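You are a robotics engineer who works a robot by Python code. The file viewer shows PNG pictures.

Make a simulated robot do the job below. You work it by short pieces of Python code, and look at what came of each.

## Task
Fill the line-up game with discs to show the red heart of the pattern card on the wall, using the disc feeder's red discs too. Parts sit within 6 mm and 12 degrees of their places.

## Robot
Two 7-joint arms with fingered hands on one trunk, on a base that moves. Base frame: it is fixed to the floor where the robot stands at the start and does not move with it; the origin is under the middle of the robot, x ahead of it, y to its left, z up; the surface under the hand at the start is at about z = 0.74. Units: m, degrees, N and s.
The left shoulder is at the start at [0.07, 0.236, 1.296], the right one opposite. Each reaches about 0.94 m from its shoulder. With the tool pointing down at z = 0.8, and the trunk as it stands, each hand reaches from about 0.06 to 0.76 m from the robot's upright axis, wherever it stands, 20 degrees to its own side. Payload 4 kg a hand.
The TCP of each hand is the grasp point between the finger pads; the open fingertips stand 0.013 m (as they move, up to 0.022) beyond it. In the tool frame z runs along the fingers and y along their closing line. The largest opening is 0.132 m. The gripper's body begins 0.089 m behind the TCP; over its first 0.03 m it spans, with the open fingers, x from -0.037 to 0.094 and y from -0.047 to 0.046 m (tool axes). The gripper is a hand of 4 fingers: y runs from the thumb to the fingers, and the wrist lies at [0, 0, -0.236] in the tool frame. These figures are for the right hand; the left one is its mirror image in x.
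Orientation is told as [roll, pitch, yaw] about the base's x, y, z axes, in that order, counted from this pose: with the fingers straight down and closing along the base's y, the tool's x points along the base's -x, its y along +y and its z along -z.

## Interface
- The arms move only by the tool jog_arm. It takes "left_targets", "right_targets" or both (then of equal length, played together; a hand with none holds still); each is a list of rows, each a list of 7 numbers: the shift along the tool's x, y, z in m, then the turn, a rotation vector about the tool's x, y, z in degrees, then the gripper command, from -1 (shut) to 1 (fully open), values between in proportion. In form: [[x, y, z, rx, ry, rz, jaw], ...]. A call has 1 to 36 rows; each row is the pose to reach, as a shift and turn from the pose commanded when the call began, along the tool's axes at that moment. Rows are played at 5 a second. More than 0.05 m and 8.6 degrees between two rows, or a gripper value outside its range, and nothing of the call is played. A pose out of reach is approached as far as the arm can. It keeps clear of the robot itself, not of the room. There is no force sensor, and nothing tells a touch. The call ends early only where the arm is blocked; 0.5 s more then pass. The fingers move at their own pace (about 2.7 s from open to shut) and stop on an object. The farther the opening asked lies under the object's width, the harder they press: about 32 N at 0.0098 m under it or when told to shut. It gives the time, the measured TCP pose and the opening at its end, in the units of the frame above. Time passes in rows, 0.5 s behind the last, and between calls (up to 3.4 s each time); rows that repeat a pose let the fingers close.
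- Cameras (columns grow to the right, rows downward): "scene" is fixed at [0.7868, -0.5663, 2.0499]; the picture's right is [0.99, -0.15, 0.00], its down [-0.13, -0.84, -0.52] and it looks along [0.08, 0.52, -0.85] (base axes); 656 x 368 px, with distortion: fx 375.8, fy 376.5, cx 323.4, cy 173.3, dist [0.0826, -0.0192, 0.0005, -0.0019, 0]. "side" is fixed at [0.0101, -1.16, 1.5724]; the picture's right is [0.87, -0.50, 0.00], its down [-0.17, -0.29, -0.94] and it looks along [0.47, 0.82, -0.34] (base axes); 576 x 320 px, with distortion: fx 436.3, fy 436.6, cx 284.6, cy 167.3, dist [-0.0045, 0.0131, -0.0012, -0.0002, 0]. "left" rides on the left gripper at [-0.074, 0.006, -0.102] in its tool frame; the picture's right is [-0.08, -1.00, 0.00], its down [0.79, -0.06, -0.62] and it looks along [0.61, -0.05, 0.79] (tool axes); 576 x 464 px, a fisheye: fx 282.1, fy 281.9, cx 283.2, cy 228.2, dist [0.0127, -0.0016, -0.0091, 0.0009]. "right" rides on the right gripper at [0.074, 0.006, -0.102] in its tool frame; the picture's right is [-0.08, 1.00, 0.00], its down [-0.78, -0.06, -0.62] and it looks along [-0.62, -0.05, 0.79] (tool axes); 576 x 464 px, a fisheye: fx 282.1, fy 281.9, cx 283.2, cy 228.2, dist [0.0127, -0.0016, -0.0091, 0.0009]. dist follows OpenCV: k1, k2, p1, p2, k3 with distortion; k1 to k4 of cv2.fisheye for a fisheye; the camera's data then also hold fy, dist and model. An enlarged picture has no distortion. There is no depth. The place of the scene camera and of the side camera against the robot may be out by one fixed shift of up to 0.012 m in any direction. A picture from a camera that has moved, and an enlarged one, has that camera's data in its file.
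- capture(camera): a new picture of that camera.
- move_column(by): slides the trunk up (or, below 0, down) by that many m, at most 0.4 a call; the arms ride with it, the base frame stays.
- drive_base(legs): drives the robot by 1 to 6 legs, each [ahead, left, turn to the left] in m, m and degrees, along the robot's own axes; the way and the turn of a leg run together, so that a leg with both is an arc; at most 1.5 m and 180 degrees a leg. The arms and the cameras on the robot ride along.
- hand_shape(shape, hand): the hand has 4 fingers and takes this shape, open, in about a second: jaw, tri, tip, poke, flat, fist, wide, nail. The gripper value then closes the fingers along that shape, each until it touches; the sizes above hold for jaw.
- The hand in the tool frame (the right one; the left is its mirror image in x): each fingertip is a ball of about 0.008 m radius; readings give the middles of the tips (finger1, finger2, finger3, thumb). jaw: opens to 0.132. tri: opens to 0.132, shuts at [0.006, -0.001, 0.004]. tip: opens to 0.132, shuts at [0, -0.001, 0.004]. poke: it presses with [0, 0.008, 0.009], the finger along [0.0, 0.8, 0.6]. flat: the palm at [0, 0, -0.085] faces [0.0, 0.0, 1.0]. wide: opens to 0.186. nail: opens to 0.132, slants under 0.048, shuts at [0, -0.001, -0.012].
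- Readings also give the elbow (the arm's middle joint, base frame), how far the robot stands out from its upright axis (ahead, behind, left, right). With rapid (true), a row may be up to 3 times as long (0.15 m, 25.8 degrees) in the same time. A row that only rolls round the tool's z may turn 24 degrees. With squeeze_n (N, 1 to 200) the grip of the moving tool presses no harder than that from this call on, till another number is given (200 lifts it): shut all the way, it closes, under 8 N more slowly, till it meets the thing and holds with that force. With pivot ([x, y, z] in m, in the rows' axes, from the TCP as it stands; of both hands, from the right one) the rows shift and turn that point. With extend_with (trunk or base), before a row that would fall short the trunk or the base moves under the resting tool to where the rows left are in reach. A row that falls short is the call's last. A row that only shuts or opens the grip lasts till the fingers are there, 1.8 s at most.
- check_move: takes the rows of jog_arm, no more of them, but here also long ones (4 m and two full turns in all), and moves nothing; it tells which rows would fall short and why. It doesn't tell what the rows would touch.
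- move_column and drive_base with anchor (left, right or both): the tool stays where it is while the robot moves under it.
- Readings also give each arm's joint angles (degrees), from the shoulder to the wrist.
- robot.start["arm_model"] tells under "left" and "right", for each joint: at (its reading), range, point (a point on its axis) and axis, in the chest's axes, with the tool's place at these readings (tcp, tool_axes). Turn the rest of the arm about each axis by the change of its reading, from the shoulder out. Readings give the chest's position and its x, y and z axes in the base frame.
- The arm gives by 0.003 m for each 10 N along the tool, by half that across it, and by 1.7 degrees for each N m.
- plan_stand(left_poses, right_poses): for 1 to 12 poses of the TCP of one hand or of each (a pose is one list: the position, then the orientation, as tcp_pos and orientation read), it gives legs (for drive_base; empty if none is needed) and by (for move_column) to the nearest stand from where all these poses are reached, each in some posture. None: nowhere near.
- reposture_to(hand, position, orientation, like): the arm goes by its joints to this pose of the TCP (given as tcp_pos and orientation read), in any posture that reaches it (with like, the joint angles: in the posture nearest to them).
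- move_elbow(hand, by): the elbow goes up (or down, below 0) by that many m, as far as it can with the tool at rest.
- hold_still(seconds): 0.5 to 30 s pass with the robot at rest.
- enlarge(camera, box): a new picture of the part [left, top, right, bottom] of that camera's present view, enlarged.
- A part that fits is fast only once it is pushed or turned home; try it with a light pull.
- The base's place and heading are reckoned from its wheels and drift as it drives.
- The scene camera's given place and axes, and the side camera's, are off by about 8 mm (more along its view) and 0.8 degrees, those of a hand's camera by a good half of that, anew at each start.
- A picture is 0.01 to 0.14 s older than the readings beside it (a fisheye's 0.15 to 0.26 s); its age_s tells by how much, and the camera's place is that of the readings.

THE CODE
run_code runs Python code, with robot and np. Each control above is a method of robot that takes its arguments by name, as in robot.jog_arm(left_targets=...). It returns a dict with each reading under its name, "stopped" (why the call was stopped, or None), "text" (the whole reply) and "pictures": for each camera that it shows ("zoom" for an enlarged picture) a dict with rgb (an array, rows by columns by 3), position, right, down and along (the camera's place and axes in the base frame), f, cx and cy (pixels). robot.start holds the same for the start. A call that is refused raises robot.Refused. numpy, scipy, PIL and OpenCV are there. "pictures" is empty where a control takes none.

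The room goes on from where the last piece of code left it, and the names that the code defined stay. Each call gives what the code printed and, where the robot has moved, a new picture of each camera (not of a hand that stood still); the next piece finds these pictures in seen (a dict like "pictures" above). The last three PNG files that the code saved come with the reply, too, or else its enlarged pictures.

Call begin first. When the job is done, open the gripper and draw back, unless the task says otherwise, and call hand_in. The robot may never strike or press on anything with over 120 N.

Request:
begin()

```text
The code runs in /workdir/runs/start0.
time_s: 0.0
left_tcp_pos: [0.3974, 0.1038, 1.0544]
left_orientation: [-0.1, 0.1, 0.0]
left_width: 0.1318
left_shape: jaw
left_fingertips: [[-0.0236, 0.0732, 0.0051], [0.0007, 0.0739, 0.0061], [0.0233, 0.0743, 0.005], [0.0, -0.0763, 0.0048]]
left_joint angles: [108.6, 31.0, -95.9, 127.9, -83.1, 14.7, -83.0]
left_elbow: [0.3692, 0.3879, 1.3935]
right_tcp_pos: [0.4258, -0.2317, 1.0723]
right_orientation: [0.0, 0.1, 0.1]
right_width: 0.1318
right_shape: jaw
right_fingertips: [[0.0233, 0.0737, 0.0051], [0.0007, 0.0743, 0.0051], [-0.023, 0.0731, 0.0049], [0.0, -0.0747, 0.004]]
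right_joint angles: [118.4, 50.3, -106.6, 127.0, -83.7, 17.5, 75.1]
right_elbow: [0.2897, -0.4832, 1.4046]
trunk travel left (down, up): [-0.775, 0.165]
robot x, y, heading: [-0.0015, -0.0016, -0.1]
stands out: [0.498, 0.288, 0.453, 0.558]
chest position: [0.0047, -0.0004, 1.2953]
chest axes: [[1.0, 0.0, -0.0033], [0.0, 1.0, 0.0005], [0.0033, -0.0005, 1.0]]
at 0 s; pictures: scene, right, left, side
```

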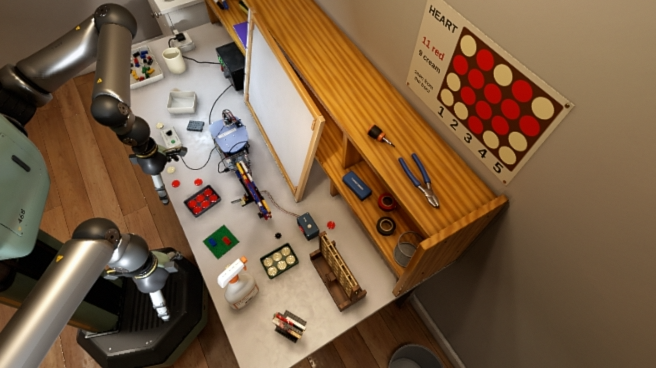

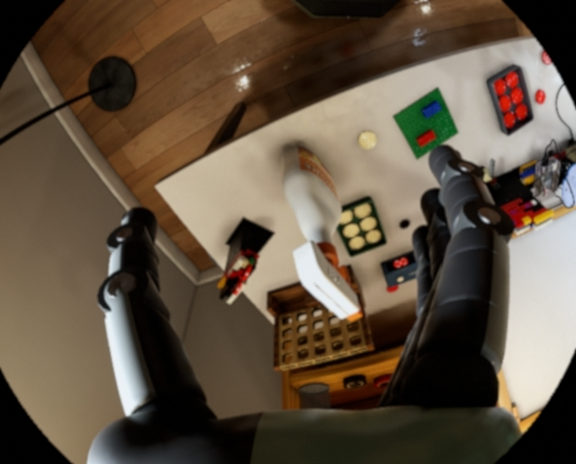

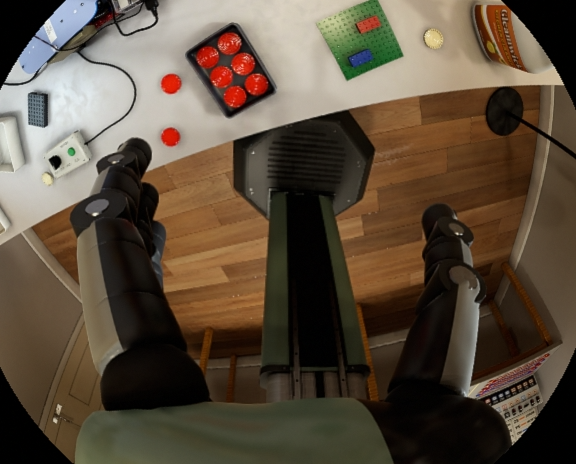

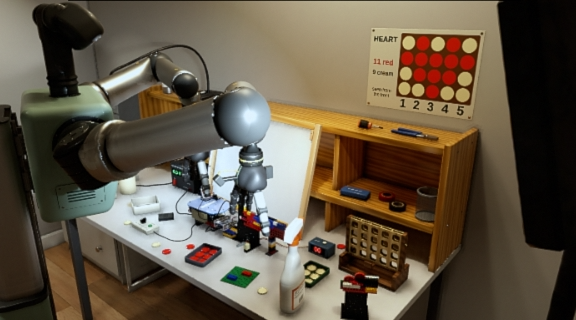

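```python
print(robot.start.keys())
print(robot.start['text'])
print(robot.start['arm_model'])
r=robot.enlarge(camera='side',box=[360,20,490,125])
print(r['text']); print({k:v for k,v in r['pictures']['zoom'].items() if k!='rgb'}, r['pictures']['zoom']['rgb'].shape)
r=robot.enlarge(camera='side',box=[290,200,420,320])
r=robot.enlarge(camera='scene',box=[190,100,350,260])
```

```text
dict_keys(['stopped', 'text', 'time_s', 'left_tcp_pos', 'left_orientation', 'left_width', 'left_shape', 'left_fingertips', 'left_joint angles', 'left_elbow', 'right_tcp_pos', 'right_orientation', 'right_width', 'right_shape', 'right_fingertips', 'right_joint angles', 'right_elbow', 'trunk travel left (down, up)', 'robot x, y, heading', 'stands out', 'chest position', 'chest axes', 'pictures', 'arm_model'])
time_s: 0.0
left_tcp_pos: [0.3974, 0.1038, 1.0544]
left_orientation: [-0.1, 0.1, 0.0]
left_width: 0.1318
left_shape: jaw
left_fingertips: [[-0.0236, 0.0732, 0.0051], [0.0007, 0.0739, 0.0061], [0.0233, 0.0743, 0.005], [0.0, -0.0763, 0.0048]]
left_joint angles: [108.6, 31.0, -95.9, 127.9, -83.1, 14.7, -83.0]
left_elbow: [0.3692, 0.3879, 1.3935]
right_tcp_pos: [0.4258, -0.2317, 1.0723]
right_orientation: [0.0, 0.1, 0.1]
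right_width: 0.1318
right_shape: jaw
right_fingertips: [[0.0233, 0.0737, 0.0051], [0.0007, 0.0743, 0.0051], [-0.023, 0.0731, 0.0049], [0.0, -0.0747, 0.004]]
right_joint angles: [118.4, 50.3, -106.6, 127.0, -83.7, 17.5, 75.1]
right_elbow: [0.2897, -0.4832, 1.4046]
trunk travel left (down, up): [-0.775, 0.165]
robot x, y, heading: [-0.0015, -0.0016, -0.1]
stands out: [0.498, 0.288, 0.453, 0.558]
chest position: [0.0047, -0.0004, 1.2953]
chest axes: [[1.0, 0.0, -0.0033], [0.0, 1.0, 0.0005], [0.0033, -0.0005, 1.0]]
{'left': {'at': [108.6, 30.98, -95.93, 127.88, -83.11, 14.7, -83.02], 'range': [[-66.0, 170.0], [-23.0, 147.0], [-147.0, 147.0], [2.0, 144.0], [-84.0, 84.0], [-115.0, 115.0], [-172.0, 172.0]], 'point': [[0.0657, 0.1629, 0.0004], [0.0657, 0.2361, 0.0004], [0.1503, 0.2898, 0.0291], [0.3639, 0.3882, 0.0983], [0.3689, 0.1074, 0.074], [0.3891, 0.1049, -0.0018], [0.3894, 0.1049, -0.0568]], 'axis': [[0.0, -1.0, 0.0005], [-0.3221, 0.0005, 0.9467], [-0.8117, -0.5148, -0.2759], [0.2701, 0.088, -0.9588], [-0.9587, 0.1172, -0.2593], [0.1213, 0.9926, 0.0003], [-0.0056, 0.0004, 1.0]], 'slides': [False, False, False, False, False, False, False], 'tcp': [0.3905, 0.1048, -0.2382], 'tool_axes': [[-1.0, -0.0002, -0.0056], [-0.0002, 1.0, -0.0004], [0.0056, -0.0004, -1.0]]}, 'right': {'at': [118.42, 50.28, -106.64, 127.0, -83.71, 17.47, 75.08], 'range': [[-66.0, 170.0], [-23.0, 147.0], [-147.0, 147.0], [2.0, 144.0], [-84.0, 84.0], [-115.0, 115.0], [-172.0, 172.0]], 'point': [[0.0657, -0.1616, 0.0006], [0.0657, -0.2349, 0.0006], [0.1242, -0.315, 0.0325], [0.2852, -0.4828, 0.1102], [0.3949, -0.2238, 0.0908], [0.4181, -0.23, 0.016], [0.4184, -0.23, -0.039]], 'axis': [[0.0, -1.0, 0.0005], [0.4789, -0.0004, -0.8779], [0.561, -0.769, 0.3064], [-0.2654, 0.1835, 0.9465], [0.9199, -0.2456, 0.3056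], [0.2577, 0.9662, 0.0008], [0.0056, -0.0007, -1.0]], 'slides': [False, False, False, False, False, False, False], 'tcp': [0.4194, -0.2301, -0.2203], 'tool_axes': [[-1.0, 0.0003, -0.0056], [0.0003, 1.0, -0.0007], [0.0056, -0.0007, -1.0]]}}
3.05 times; it has an f, cx and cy of its own
{'position': array([ 0.0101, -1.16  ,  1.5724]), 'right': array([ 0.8677, -0.4971,  0.    ]), 'down': array([-0.1665, -0.2906, -0.9422]), 'along': array([ 0.4684,  0.8176, -0.335 ]), 'f': 1331.2, 'cx': -140.6, 'cy': 448.6, 'age_s': 0.101} (320, 576, 3)
at 0 s; pictures: 002_zoom.png, 003_zoom.png, 004_zoom.png
```

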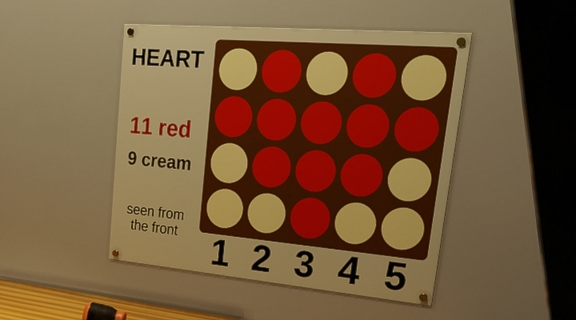

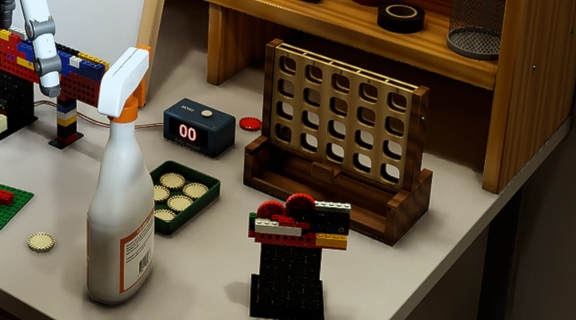

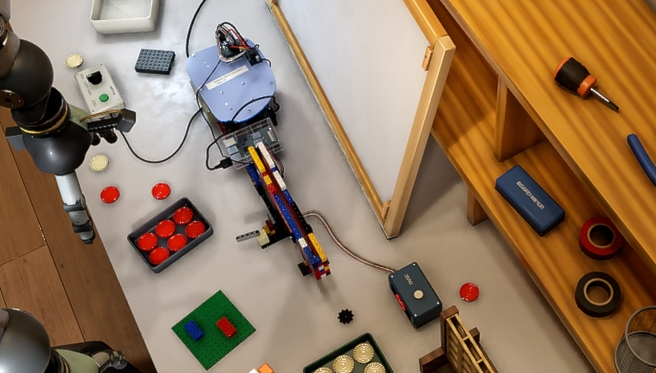

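```python
from PIL import Image
import cv2
def sv(img,name,s=1):
    im=Image.fromarray(np.asarray(img).astype(np.uint8))
    if s!=1: im=im.resize((int(im.width*s),int(im.height*s)),Image.LANCZOS)
    im.save(name)
def zoom(cam,box,name=None,s=1.5):
    r=robot.enlarge(camera=cam,box=list(box)); p=r['pictures']['zoom']
    if name: sv(p['rgb'],name,s)
    return p
z1=zoom('scene',[255,295,325,355],'a.png')
z2=zoom('side',[325,262,395,320],'b.png')
z3=zoom('scene',[295,225,385,315],'c.png')
```

```text
at 0 s; pictures: a.png, b.png, c.png
```

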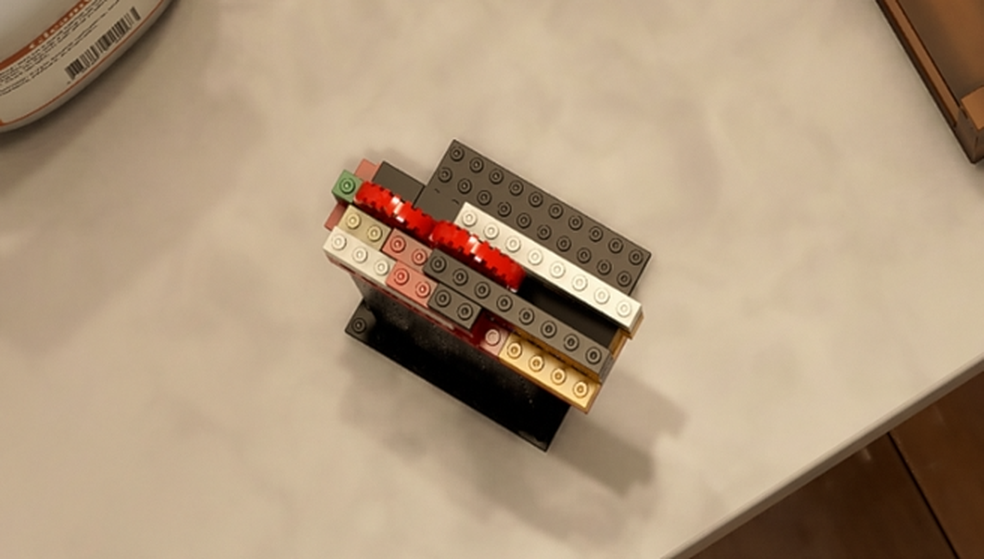

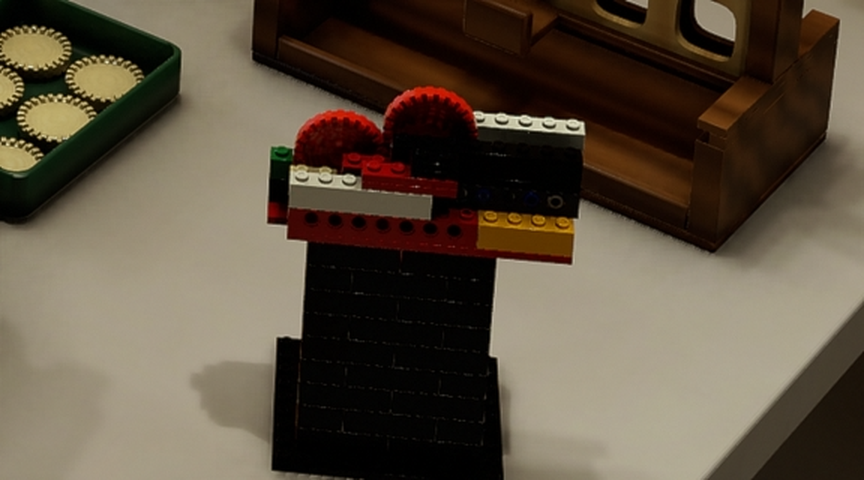

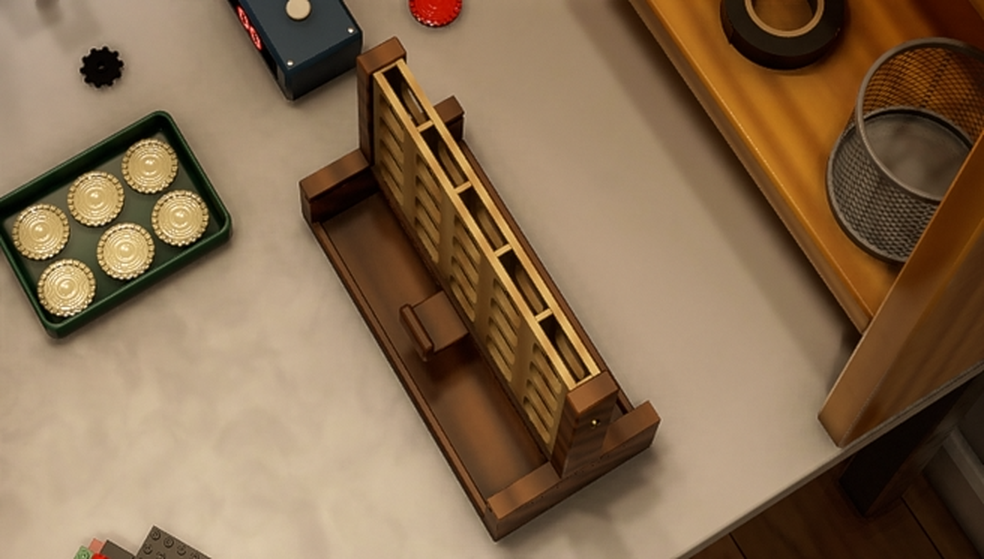

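```python
z4=zoom('scene',[205,140,295,230],'a.png')
z5=zoom('side',[180,185,300,265],'b.png')
z6=zoom('left',[10,90,130,200],'c.png')
```

```text
at 0 s; pictures: a.png, b.png, c.png
```

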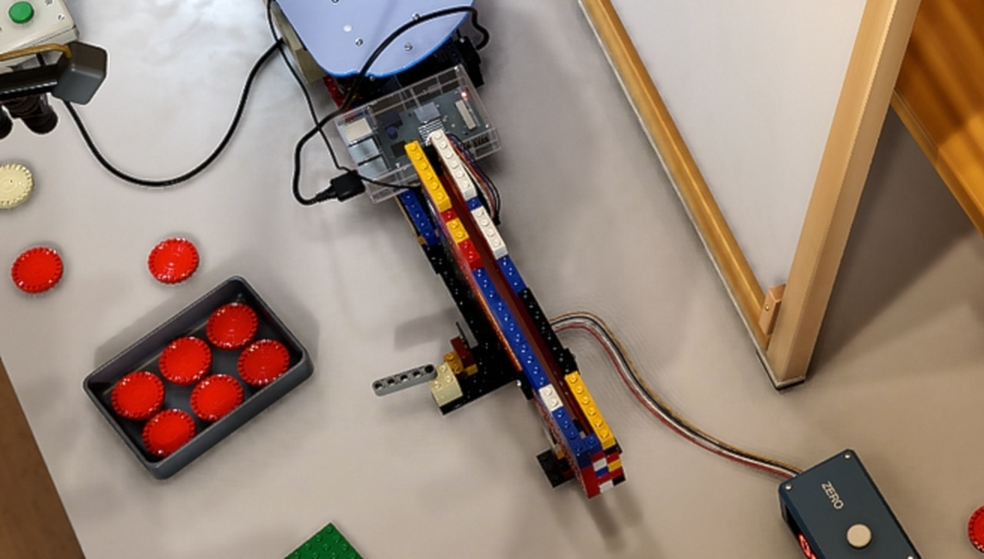

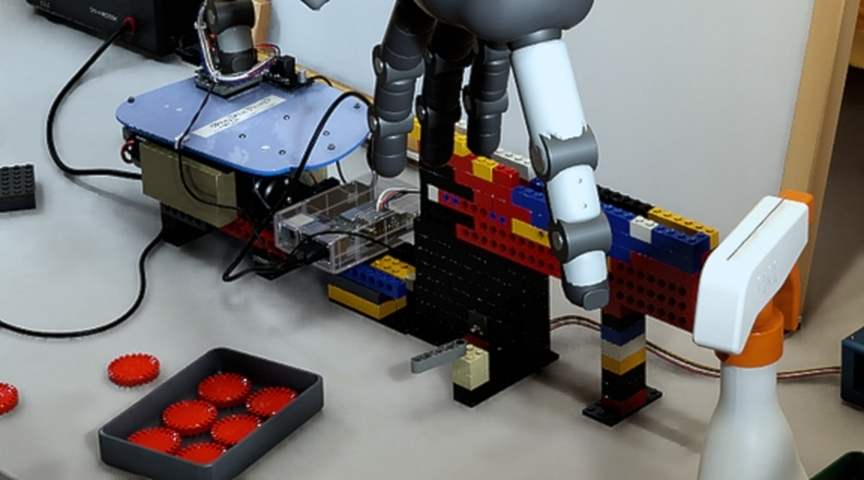

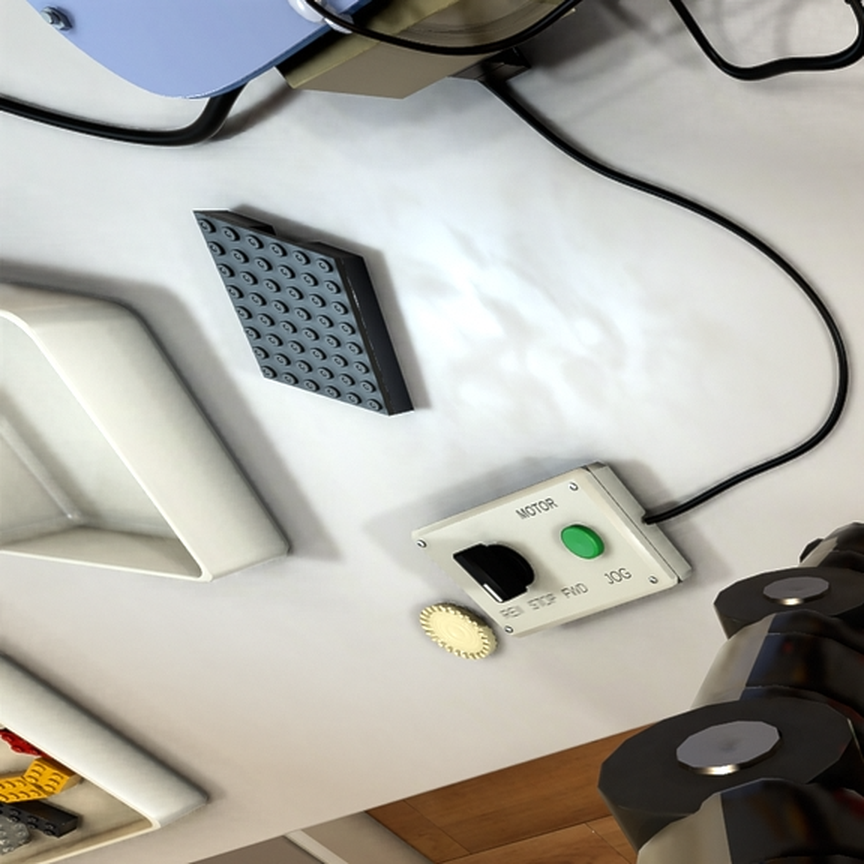

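```python
import time
from scipy.spatial.transform import Rotation as Rot
P=robot.start['pictures']
for k,v in P.items(): print(k,{a:b for a,b in v.items() if a!='rgb'})
print({a:b for a,b in z1.items() if a!='rgb'},z1['rgb'].shape)
def axes(p): return np.array([p['right'],p['down'],p['along']],float).T
def ray(p,uv):
    uv=np.array(uv,float).reshape(-1,1,2)
    K=np.array([[p['f'],0,p['cx']],[0,p.get('fy',p['f']),p['cy']],[0,0,1.]])
    d=p.get('dist',None)
    if d is None: n=(uv.reshape(-1,2)-[p['cx'],p['cy']])/[K[0,0],K[1,1]]
    elif len(d)==4: n=cv2.fisheye.undistortPoints(uv,K,np.array(d,float)).reshape(-1,2)
    else: n=cv2.undistortPoints(uv,K,np.array(d,float)).reshape(-1,2)
    v=np.c_[n,np.ones(len(n))]@axes(p).T
    v/=np.linalg.norm(v,axis=1)[:,None]
    return v
def onz(p,uv,z):
    v=ray(p,uv); o=np.array(p['position'],float)
    return (o+v*((z-o[2])/v[:,2])[:,None]).squeeze()
def proj(p,X):
    X=np.array(X,float).reshape(-1,3); c=(X-p['position'])@axes(p)
    K=np.array([[p['f'],0,p['cx']],[0,p.get('fy',p['f']),p['cy']],[0,0,1.]])
    d=p.get('dist',None)
    if d is None: return (c[:,:2]/c[:,2:]*[K[0,0],K[1,1]]+[p['cx'],p['cy']]).squeeze()
    if len(d)==4:
        r=np.hypot(c[:,0],c[:,1]); th=np.arctan2(r,c[:,2]); td=th*(1+d[0]*th**2+d[1]*th**4+d[2]*th**6+d[3]*th**8)
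        return (c[:,:2]/np.maximum(r,1e-9)[:,None]*td[:,None]*[K[0,0],K[1,1]]+[p['cx'],p['cy']]).squeeze()
    return cv2.projectPoints(c,np.zeros(3),np.zeros(3),K,np.array(d,float))[0].squeeze()
def tri(obs):
    A=np.zeros((3,3));b=np.zeros(3);L=[]
    for p,uv in obs:
        v=ray(p,uv)[0];o=np.array(p['position'],float);M=np.eye(3)-np.outer(v,v);A+=M;b+=M@o;L.append((M,o))
    X=np.linalg.solve(A,b)
    return X,[round(float(np.linalg.norm(M@(X-o))),4) for M,o in L]
np.set_printoptions(precision=4,suppress=True,linewidth=150)
S=P['scene'];D=P['side']
for n,a,b in [('red loose1',(176,183),(166,252)),('red loose2',(198,181),(190,246)),('red by counter',(331,225),(341,246))]:
    print(n,tri([(S,a),(D,b)]))
```

```text
scene {'position': array([ 0.7868, -0.5663,  2.0499]), 'right': array([ 0.9881, -0.1539,  0.    ]), 'down': array([-0.1311, -0.8417, -0.5238]), 'along': array([ 0.0806,  0.5176, -0.8518]), 'f': 375.8, 'cx': 323.4, 'cy': 173.3, 'fy': 376.5, 'dist': array([ 0.0826, -0.0192,  0.0005, -0.0019,  0.    ]), 'model': 'radial', 'age_s': 0.087}
right {'position': array([ 0.3531, -0.2259,  1.1745]), 'right': array([7.75e-02, 9.97e-01, 2.00e-04]), 'down': array([ 0.786 , -0.0612,  0.6153]), 'along': array([ 0.6134, -0.0476, -0.7883]), 'f': 282.1, 'cx': 283.2, 'cy': 228.2, 'fy': 281.9, 'dist': array([ 0.0127, -0.0016, -0.0091,  0.0009]), 'model': 'fisheye', 'age_s': 0.195}
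left {'position': array([0.4711, 0.11  , 1.1561]), 'right': array([ 7.75e-02, -9.97e-01,  6.00e-04]), 'down': array([-0.7841, -0.0606,  0.6178]), 'along': array([-0.6159, -0.0484, -0.7864]), 'f': 282.1, 'cx': 283.2, 'cy': 228.2, 'fy': 281.9, 'dist': array([ 0.0127, -0.0016, -0.0091,  0.0009]), 'model': 'fisheye', 'age_s': 0.16}
side {'position': array([ 0.0101, -1.16  ,  1.5724]), 'right': array([ 0.8677, -0.4971,  0.    ]), 'down': array([-0.1665, -0.2906, -0.9422]), 'along': array([ 0.4684,  0.8176, -0.335 ]), 'f': 436.3, 'cx': 284.6, 'cy': 167.3, 'fy': 436.6, 'dist': array([-0.0045,  0.0131, -0.0012, -0.0002,  0.    ]), 'model': 'radial', 'age_s': 0.101}
{'position': array([ 0.7868, -0.5663,  2.0499]), 'right': array([ 0.9881, -0.1539,  0.    ]), 'down': array([-0.1311, -0.8417, -0.5238]), 'along': array([ 0.0806,  0.5176, -0.8518]), 'f': 2413.9, 'cx': 539.2, 'cy': -771.2, 'age_s': 0.087} (373, 656, 3)
red loose1 (array([0.3285, 0.2701, 0.7467]), [0.001, 0.001])
red loose2 (array([0.4153, 0.2615, 0.7521]), [0.0025, 0.0025])
red by counter (array([ 0.9073, -0.0084,  0.7472]), [0.0062, 0.0062])
at 0 s; pictures: none, as the robot has not moved
```

```python
def ortho(p,xr,yr,z,res=0.001):
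    xs=np.arange(xr[1],xr[0],-res); ys=np.arange(yr[1],yr[0],-res)
    X,Y=np.meshgrid(xs,ys,indexing='ij')
    pts=np.stack([X,Y,np.full_like(X,z)],-1).reshape(-1,3)
    uv=proj(p,pts).reshape(len(xs),len(ys),2).astype(np.float32)
    im=cv2.remap(np.asarray(p['rgb']).astype(np.uint8),uv[...,0],uv[...,1],cv2.INTER_CUBIC)
    m=(uv[...,0]>=0)&(uv[...,0]<p['rgb'].shape[1]-1)&(uv[...,1]>=0)&(uv[...,1]<p['rgb'].shape[0]-1)
    return im,m
def grid(im,xr,yr,res,step=0.1):
    im=im.copy()
    for x in np.arange(np.ceil(xr[0]/step)*step,xr[1],step):
        r=int(round((xr[1]-x)/res)); cv2.line(im,(0,r),(im.shape[1],r),(0,255,255),1); cv2.putText(im,'%.2f'%x,(2,r-2),0,0.4,(0,0,255),1)
    for y in np.arange(np.ceil(yr[0]/step)*step,yr[1],step):
        c=int(round((yr[1]-y)/res)); cv2.line(im,(c,0),(c,im.shape[0]),(0,255,255),1); cv2.putText(im,'%.2f'%y,(c+2,12),0,0.4,(0,0,255),1)
    return im
xr=(0.1,1.15);yr=(-0.6,0.75)
base,_=ortho(S,xr,yr,0.745,0.001)
for box in [(120,80,290,180),(140,160,310,260),(250,180,420,280),(200,260,370,360)]:
    p=zoom('scene',box); im,m=ortho(p,xr,yr,0.745,0.001); base[m]=im[m]
sv(grid(base,xr,yr,0.001),'map.png')
```

```text
at 0 s; pictures: map.png
```

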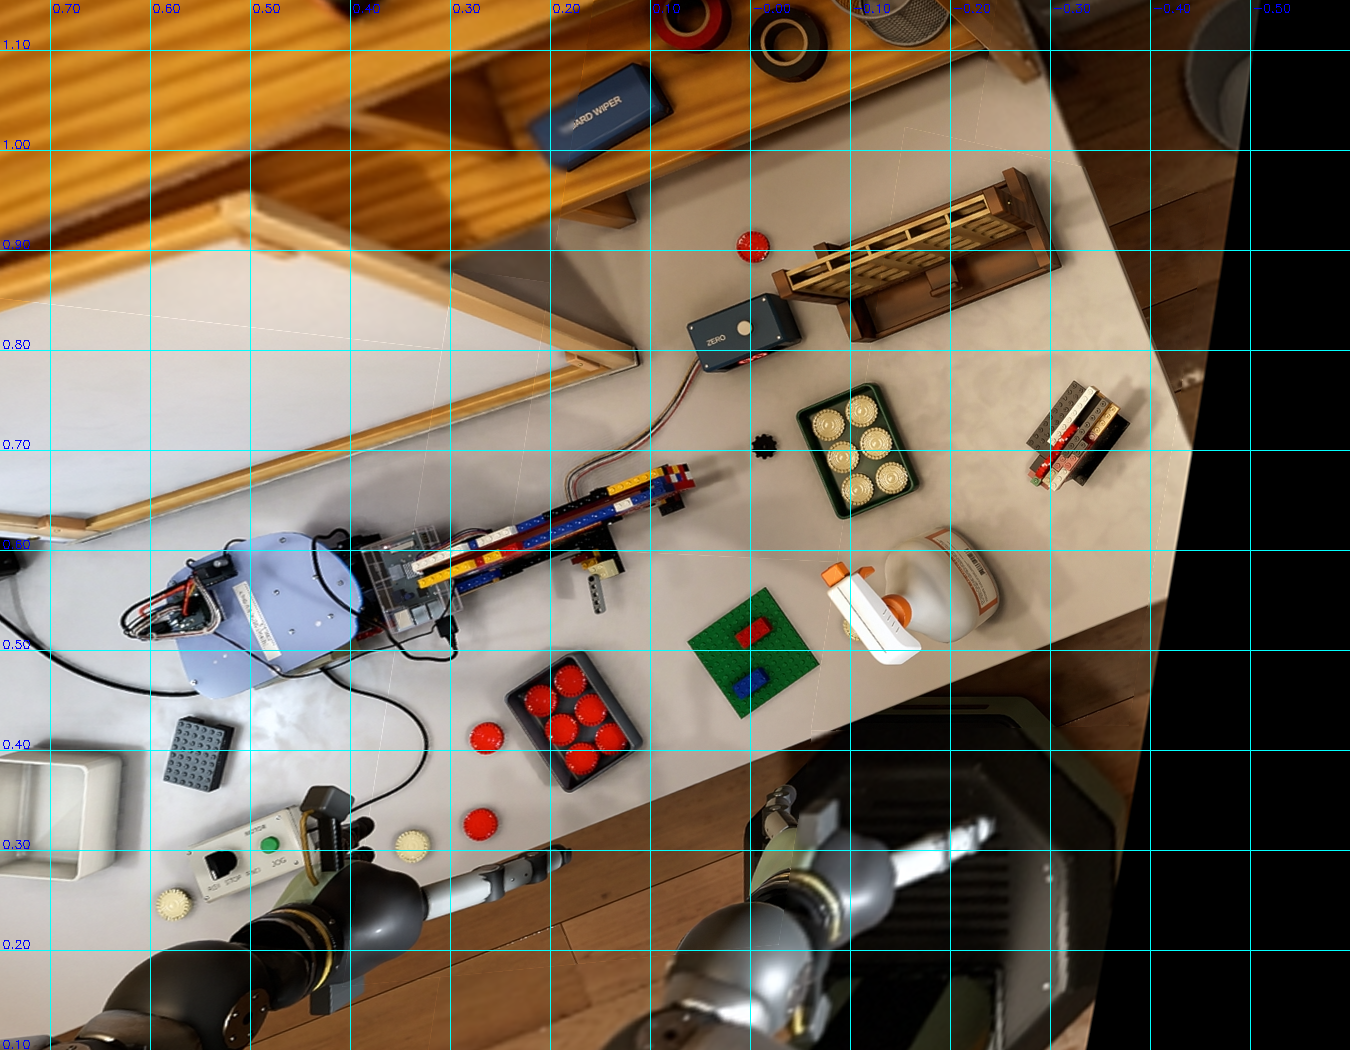

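```python
R0=np.diag([-1.,1,-1])
def o2R(o): return Rot.from_euler('xyz',o,degrees=True).as_matrix()@R0
def R2o(R): return Rot.from_matrix(R@R0.T).as_euler('xyz',degrees=True)
last=robot.start
def show(r,keys=('tcp_pos','orientation','width','fingertips','joint angles'),hands=('right',)):
    print('t',r['time_s'],'stopped',r['stopped'])
    for h in hands:
        for k in keys: print(' ',h,k,r.get(h+'_'+k))
r=robot.hand_shape(shape='nail',hand='right'); print(r['text'])
p=zoom('side',[215,140,305,260],'a.png',2)
out=[]
for j in [0,-0.3,-0.45,-0.6,-1]:
    r=robot.jog_arm(right_targets=[[0,0,0,0,0,0,j]]*2)
    print(j,r['time_s'],r['right_width'],r['right_fingertips'])
    if j==-0.45:
        p=zoom('side',[215,140,305,260],'b.png',2); sv(r['pictures']['right']['rgb'],'c.png',1.5)
print(r['text'])
```

```text
time_s: 0.9
left_tcp_pos: [0.3977, 0.1034, 1.0548]
left_orientation: [0.0, 0.1, 0.0]
left_width: 0.1318
left_shape: jaw
left_fingertips: [[-0.0236, 0.0732, 0.0051], [0.0007, 0.0739, 0.0061], [0.0233, 0.0743, 0.005], [0.0, -0.0763, 0.0048]]
left_joint angles: [108.6, 30.9, -95.9, 127.7, -83.2, 14.8, -83.1]
left_elbow: [0.3694, 0.3859, 1.3903]
right_tcp_pos: [0.4261, -0.2321, 1.0725]
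right_orientation: [0.0, 0.1, 0.1]
right_width: 0.1319
right_shape: nail
right_fingertips: [[0.0235, 0.1003, -0.0113], [0.0007, 0.0743, 0.0051], [-0.0221, 0.101, -0.0106], [-0.0005, -0.0755, 0.004]]
right_joint angles: [118.4, 50.3, -106.7, 126.9, -83.7, 17.5, 74.9]
right_elbow: [0.2873, -0.4857, 1.4031]
trunk travel left (down, up): [-0.775, 0.165]
robot x, y, heading: [-0.0015, -0.0016, -0.1]
stands out: [0.498, 0.288, 0.452, 0.558]
chest position: [0.0047, -0.0004, 1.2953]
chest axes: [[1.0, 0.0, -0.0033], [0.0, 1.0, 0.0005], [0.0033, -0.0005, 1.0]]
0 3.5 0.0661 [[0.0222, 0.1025, -0.0123], [-0.0002, 0.0416, 0.0013], [-0.0221, 0.1031, -0.0123], [0.0001, -0.0435, 0.0002]]
-0.3 5.2 0.0478 [[0.023, 0.0998, -0.0097], [-0.0006, 0.0307, -0.0108], [-0.023, 0.1005, -0.0106], [0.0008, -0.0326, -0.0127]]
-0.45 6.5 0.0359 [[0.023, 0.0988, -0.0095], [-0.0005, 0.0258, -0.0107], [-0.0229, 0.0989, -0.0089], [-0.0004, -0.0277, -0.0128]]
Traceback (most recent call last):
  File "code6", line 16, in <module>
    p=zoom('side',[215,140,305,260],'b.png',2); sv(r['pictures']['right']['rgb'],'c.png',1.5)
                                                   ~~~~~~~~~~~~~^^^^^^^^^
KeyError: 'right'
at 6 s; pictures: scene, right, side, a.png, b.png
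```

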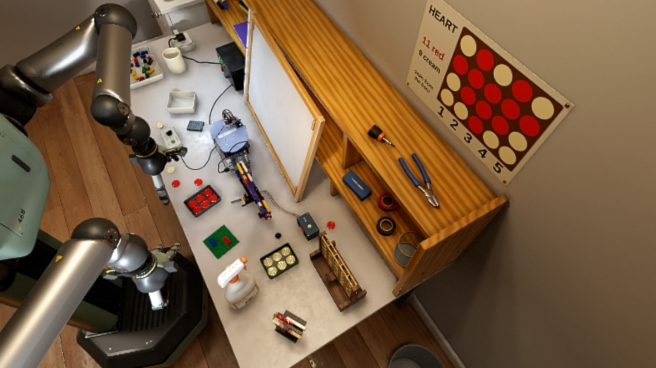

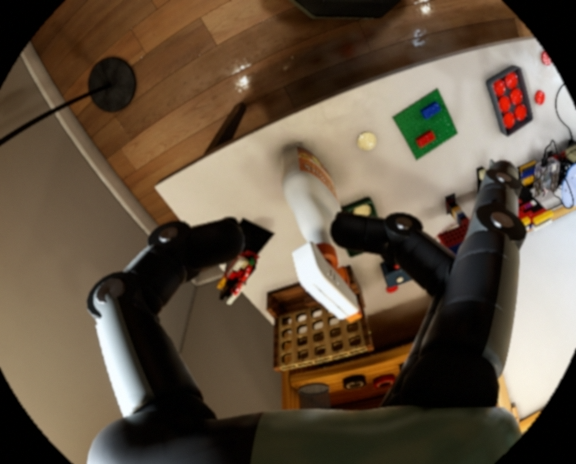

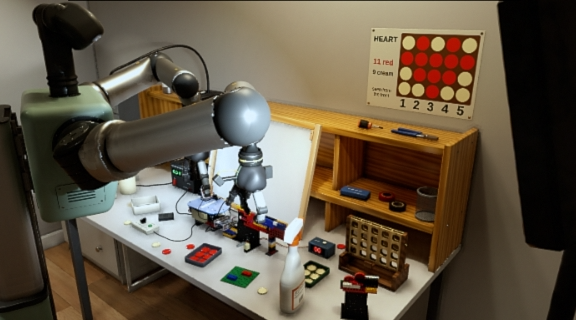

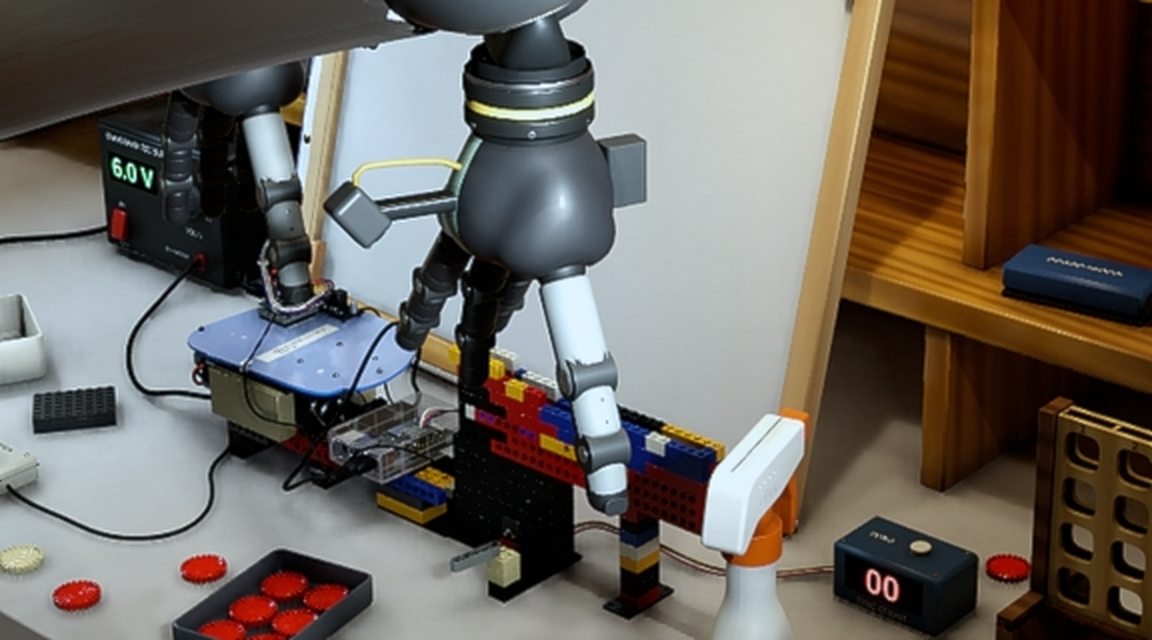

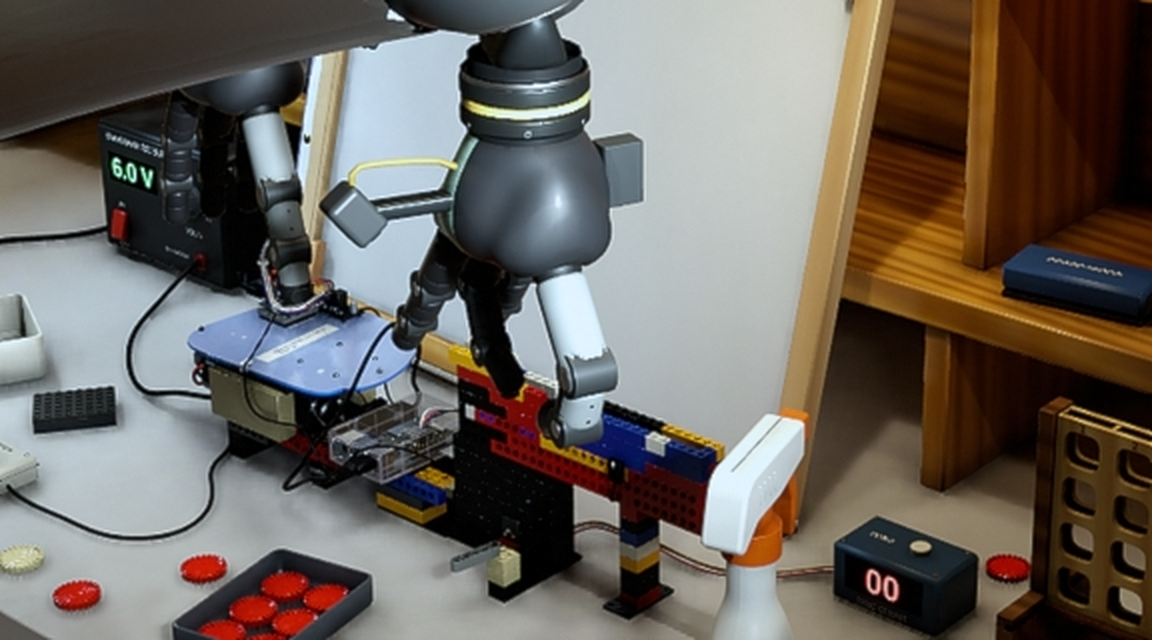

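```python
p=zoom('right',[150,140,430,330],'a.png',1.5)
r=robot.hand_shape(shape='tip',hand='right')
for j in [0,-0.3,-0.45]:
    r=robot.jog_arm(right_targets=[[0,0,0,0,0,0,j]]*2)
    print(j,r['time_s'],r['right_width'],r['right_fingertips'])
p=zoom('right',[150,110,430,300],'b.png',1.5)
p=zoom('side',[225,180,285,240],'c.png',2)
print(r['text'])
```

```text
0 9.7 0.0664 [[0.023, 0.0993, -0.0095], [0.0002, 0.0408, 0.0049], [-0.0236, 0.0994, -0.0082], [0.0006, -0.044, 0.0042]]
-0.3 11.1 0.045 [[0.0224, 0.0986, -0.0083], [-0.0005, 0.0304, 0.0047], [-0.023, 0.0974, -0.0076], [-0.0001, -0.0315, 0.0027]]
-0.45 12.3 0.0344 [[0.023, 0.102, -0.0119], [0.0, 0.0267, 0.0047], [-0.0228, 0.1022, -0.0122], [0.0007, -0.0271, 0.0052]]
time_s: 12.3
left_tcp_pos: [0.3977, 0.1034, 1.0548]
left_orientation: [0.0, 0.1, 0.0]
left_width: 0.1318
left_shape: jaw
left_fingertips: [[-0.0236, 0.0732, 0.0051], [0.0007, 0.0739, 0.0061], [0.0233, 0.0743, 0.005], [0.0, -0.0763, 0.0048]]
left_joint angles: [108.6, 30.9, -95.9, 127.7, -83.2, 14.8, -83.1]
left_elbow: [0.3694, 0.3859, 1.3903]
right_tcp_pos: [0.4263, -0.2311, 1.072]
right_orientation: [0.0, 0.1, 0.1]
right_width: 0.0344
right_shape: tip
right_fingertips: [[0.023, 0.102, -0.0119], [0.0, 0.0267, 0.0047], [-0.0228, 0.1022, -0.0122], [0.0007, -0.0271, 0.0052]]
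right_joint angles: [118.4, 50.3, -106.5, 127.2, -83.7, 17.6, 75.3]
right_elbow: [0.2906, -0.486, 1.4056]
right joints allow a turn about the tool's z of: [90.0, -250.0]
trunk travel left (down, up): [-0.775, 0.165]
robot x, y, heading: [-0.0015, -0.0016, -0.1]
stands out: [0.498, 0.288, 0.452, 0.558]
chest position: [0.0047, -0.0004, 1.2953]
chest axes: [[1.0, 0.0, -0.0033], [0.0, 1.0, 0.0005], [0.0033, -0.0005, 1.0]]
at 12 s; pictures: scene, side, a.png, b.png, c.png
```

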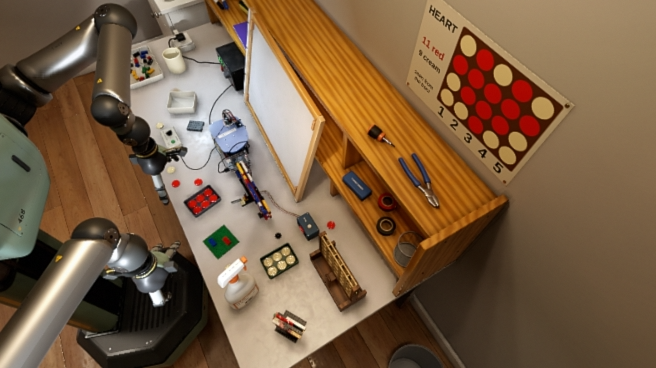

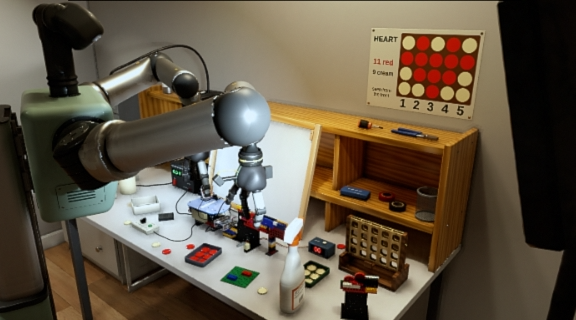

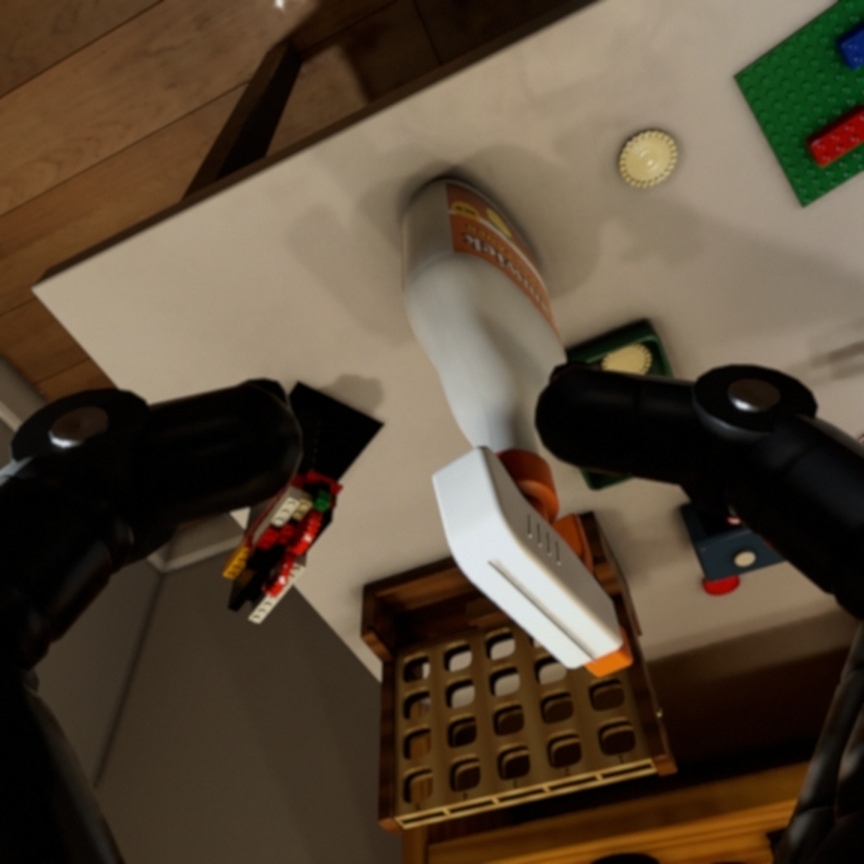

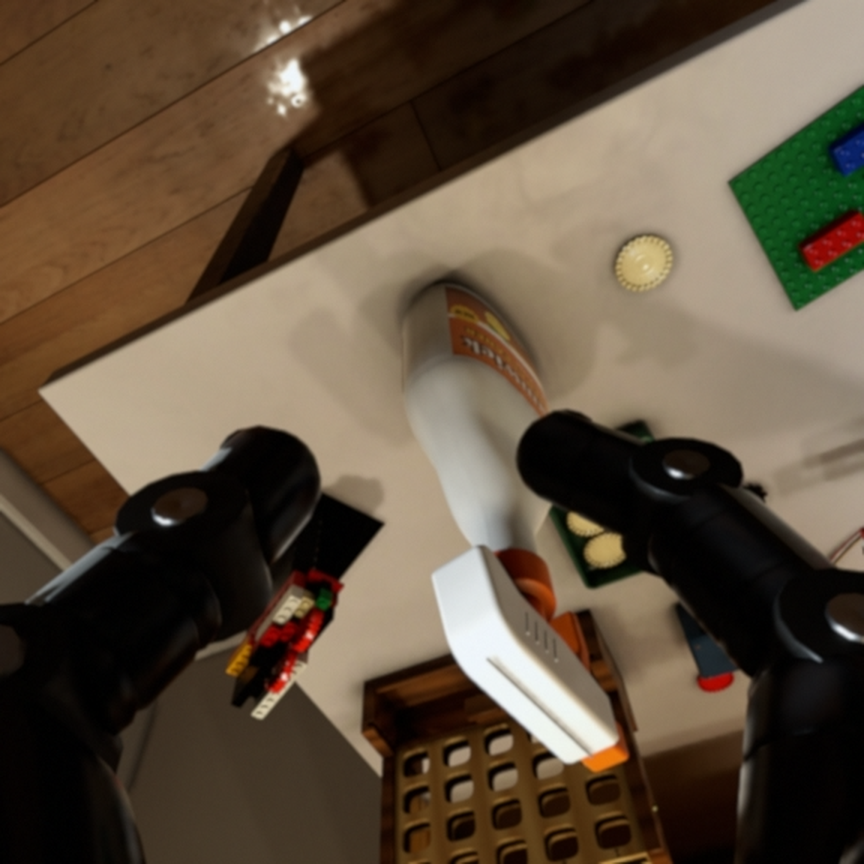

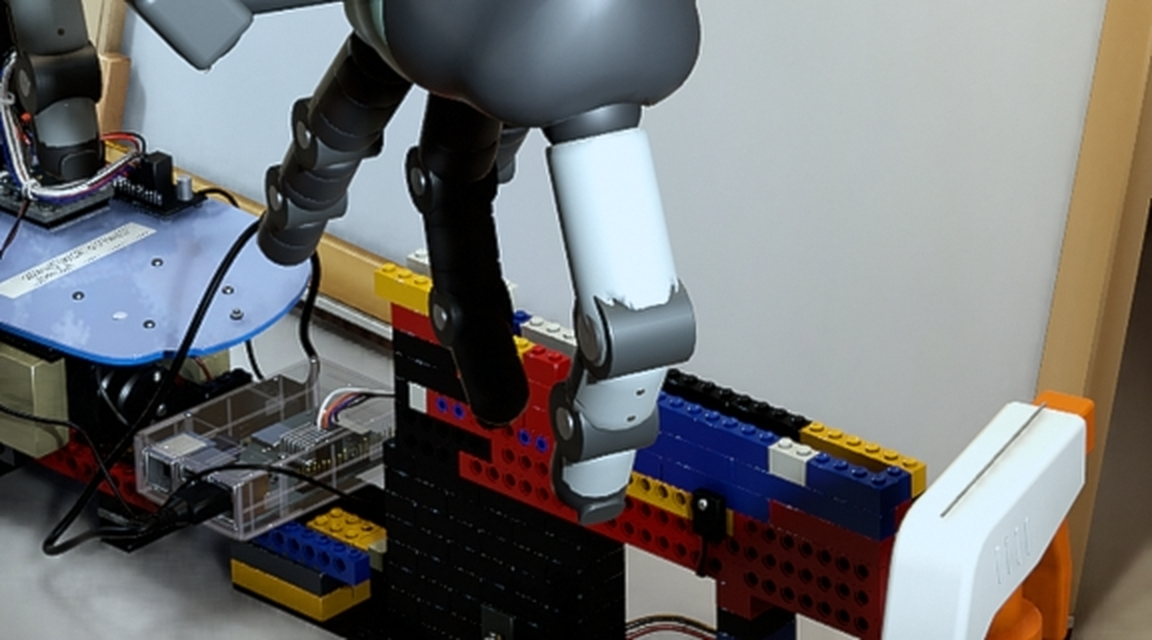

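```python
Rr=P['right'];Ll=P['left']
print('lamp',onz(Rr,(112,83),0.02),onz(Ll,(505,110),0.02))
print('desk corner',onz(Rr,(155,186),0.745), 'leg foot',onz(Rr,(243,103),0.0))
print('base pts',onz(Ll,[(233,140),(235,188),(347,110),(375,150),(365,198),(270,218)],0.2))
a=zoom('scene',[305,225,375,315],'a.png',2)
b=zoom('side',[330,205,420,295],'b.png',2)
c=zoom('side',[255,205,345,320],'c.png',2)
```

```text
lamp [ 0.3902 -0.9791  0.02  ] [ 0.392  -0.9764  0.02  ]
desk corner [ 0.5699 -0.481   0.745 ] leg foot [ 0.5981 -0.4117  0.    ]
base pts [[ 0.109   0.2615  0.2   ]
 [-0.0918  0.2557  0.2   ]
 [ 0.2541 -0.1272  0.2   ]
 [ 0.1178 -0.2607  0.2   ]
 [-0.0951 -0.2704  0.2   ]
 [-0.2277  0.1106  0.2   ]]
at 12 s; pictures: a.png, b.png, c.png
```

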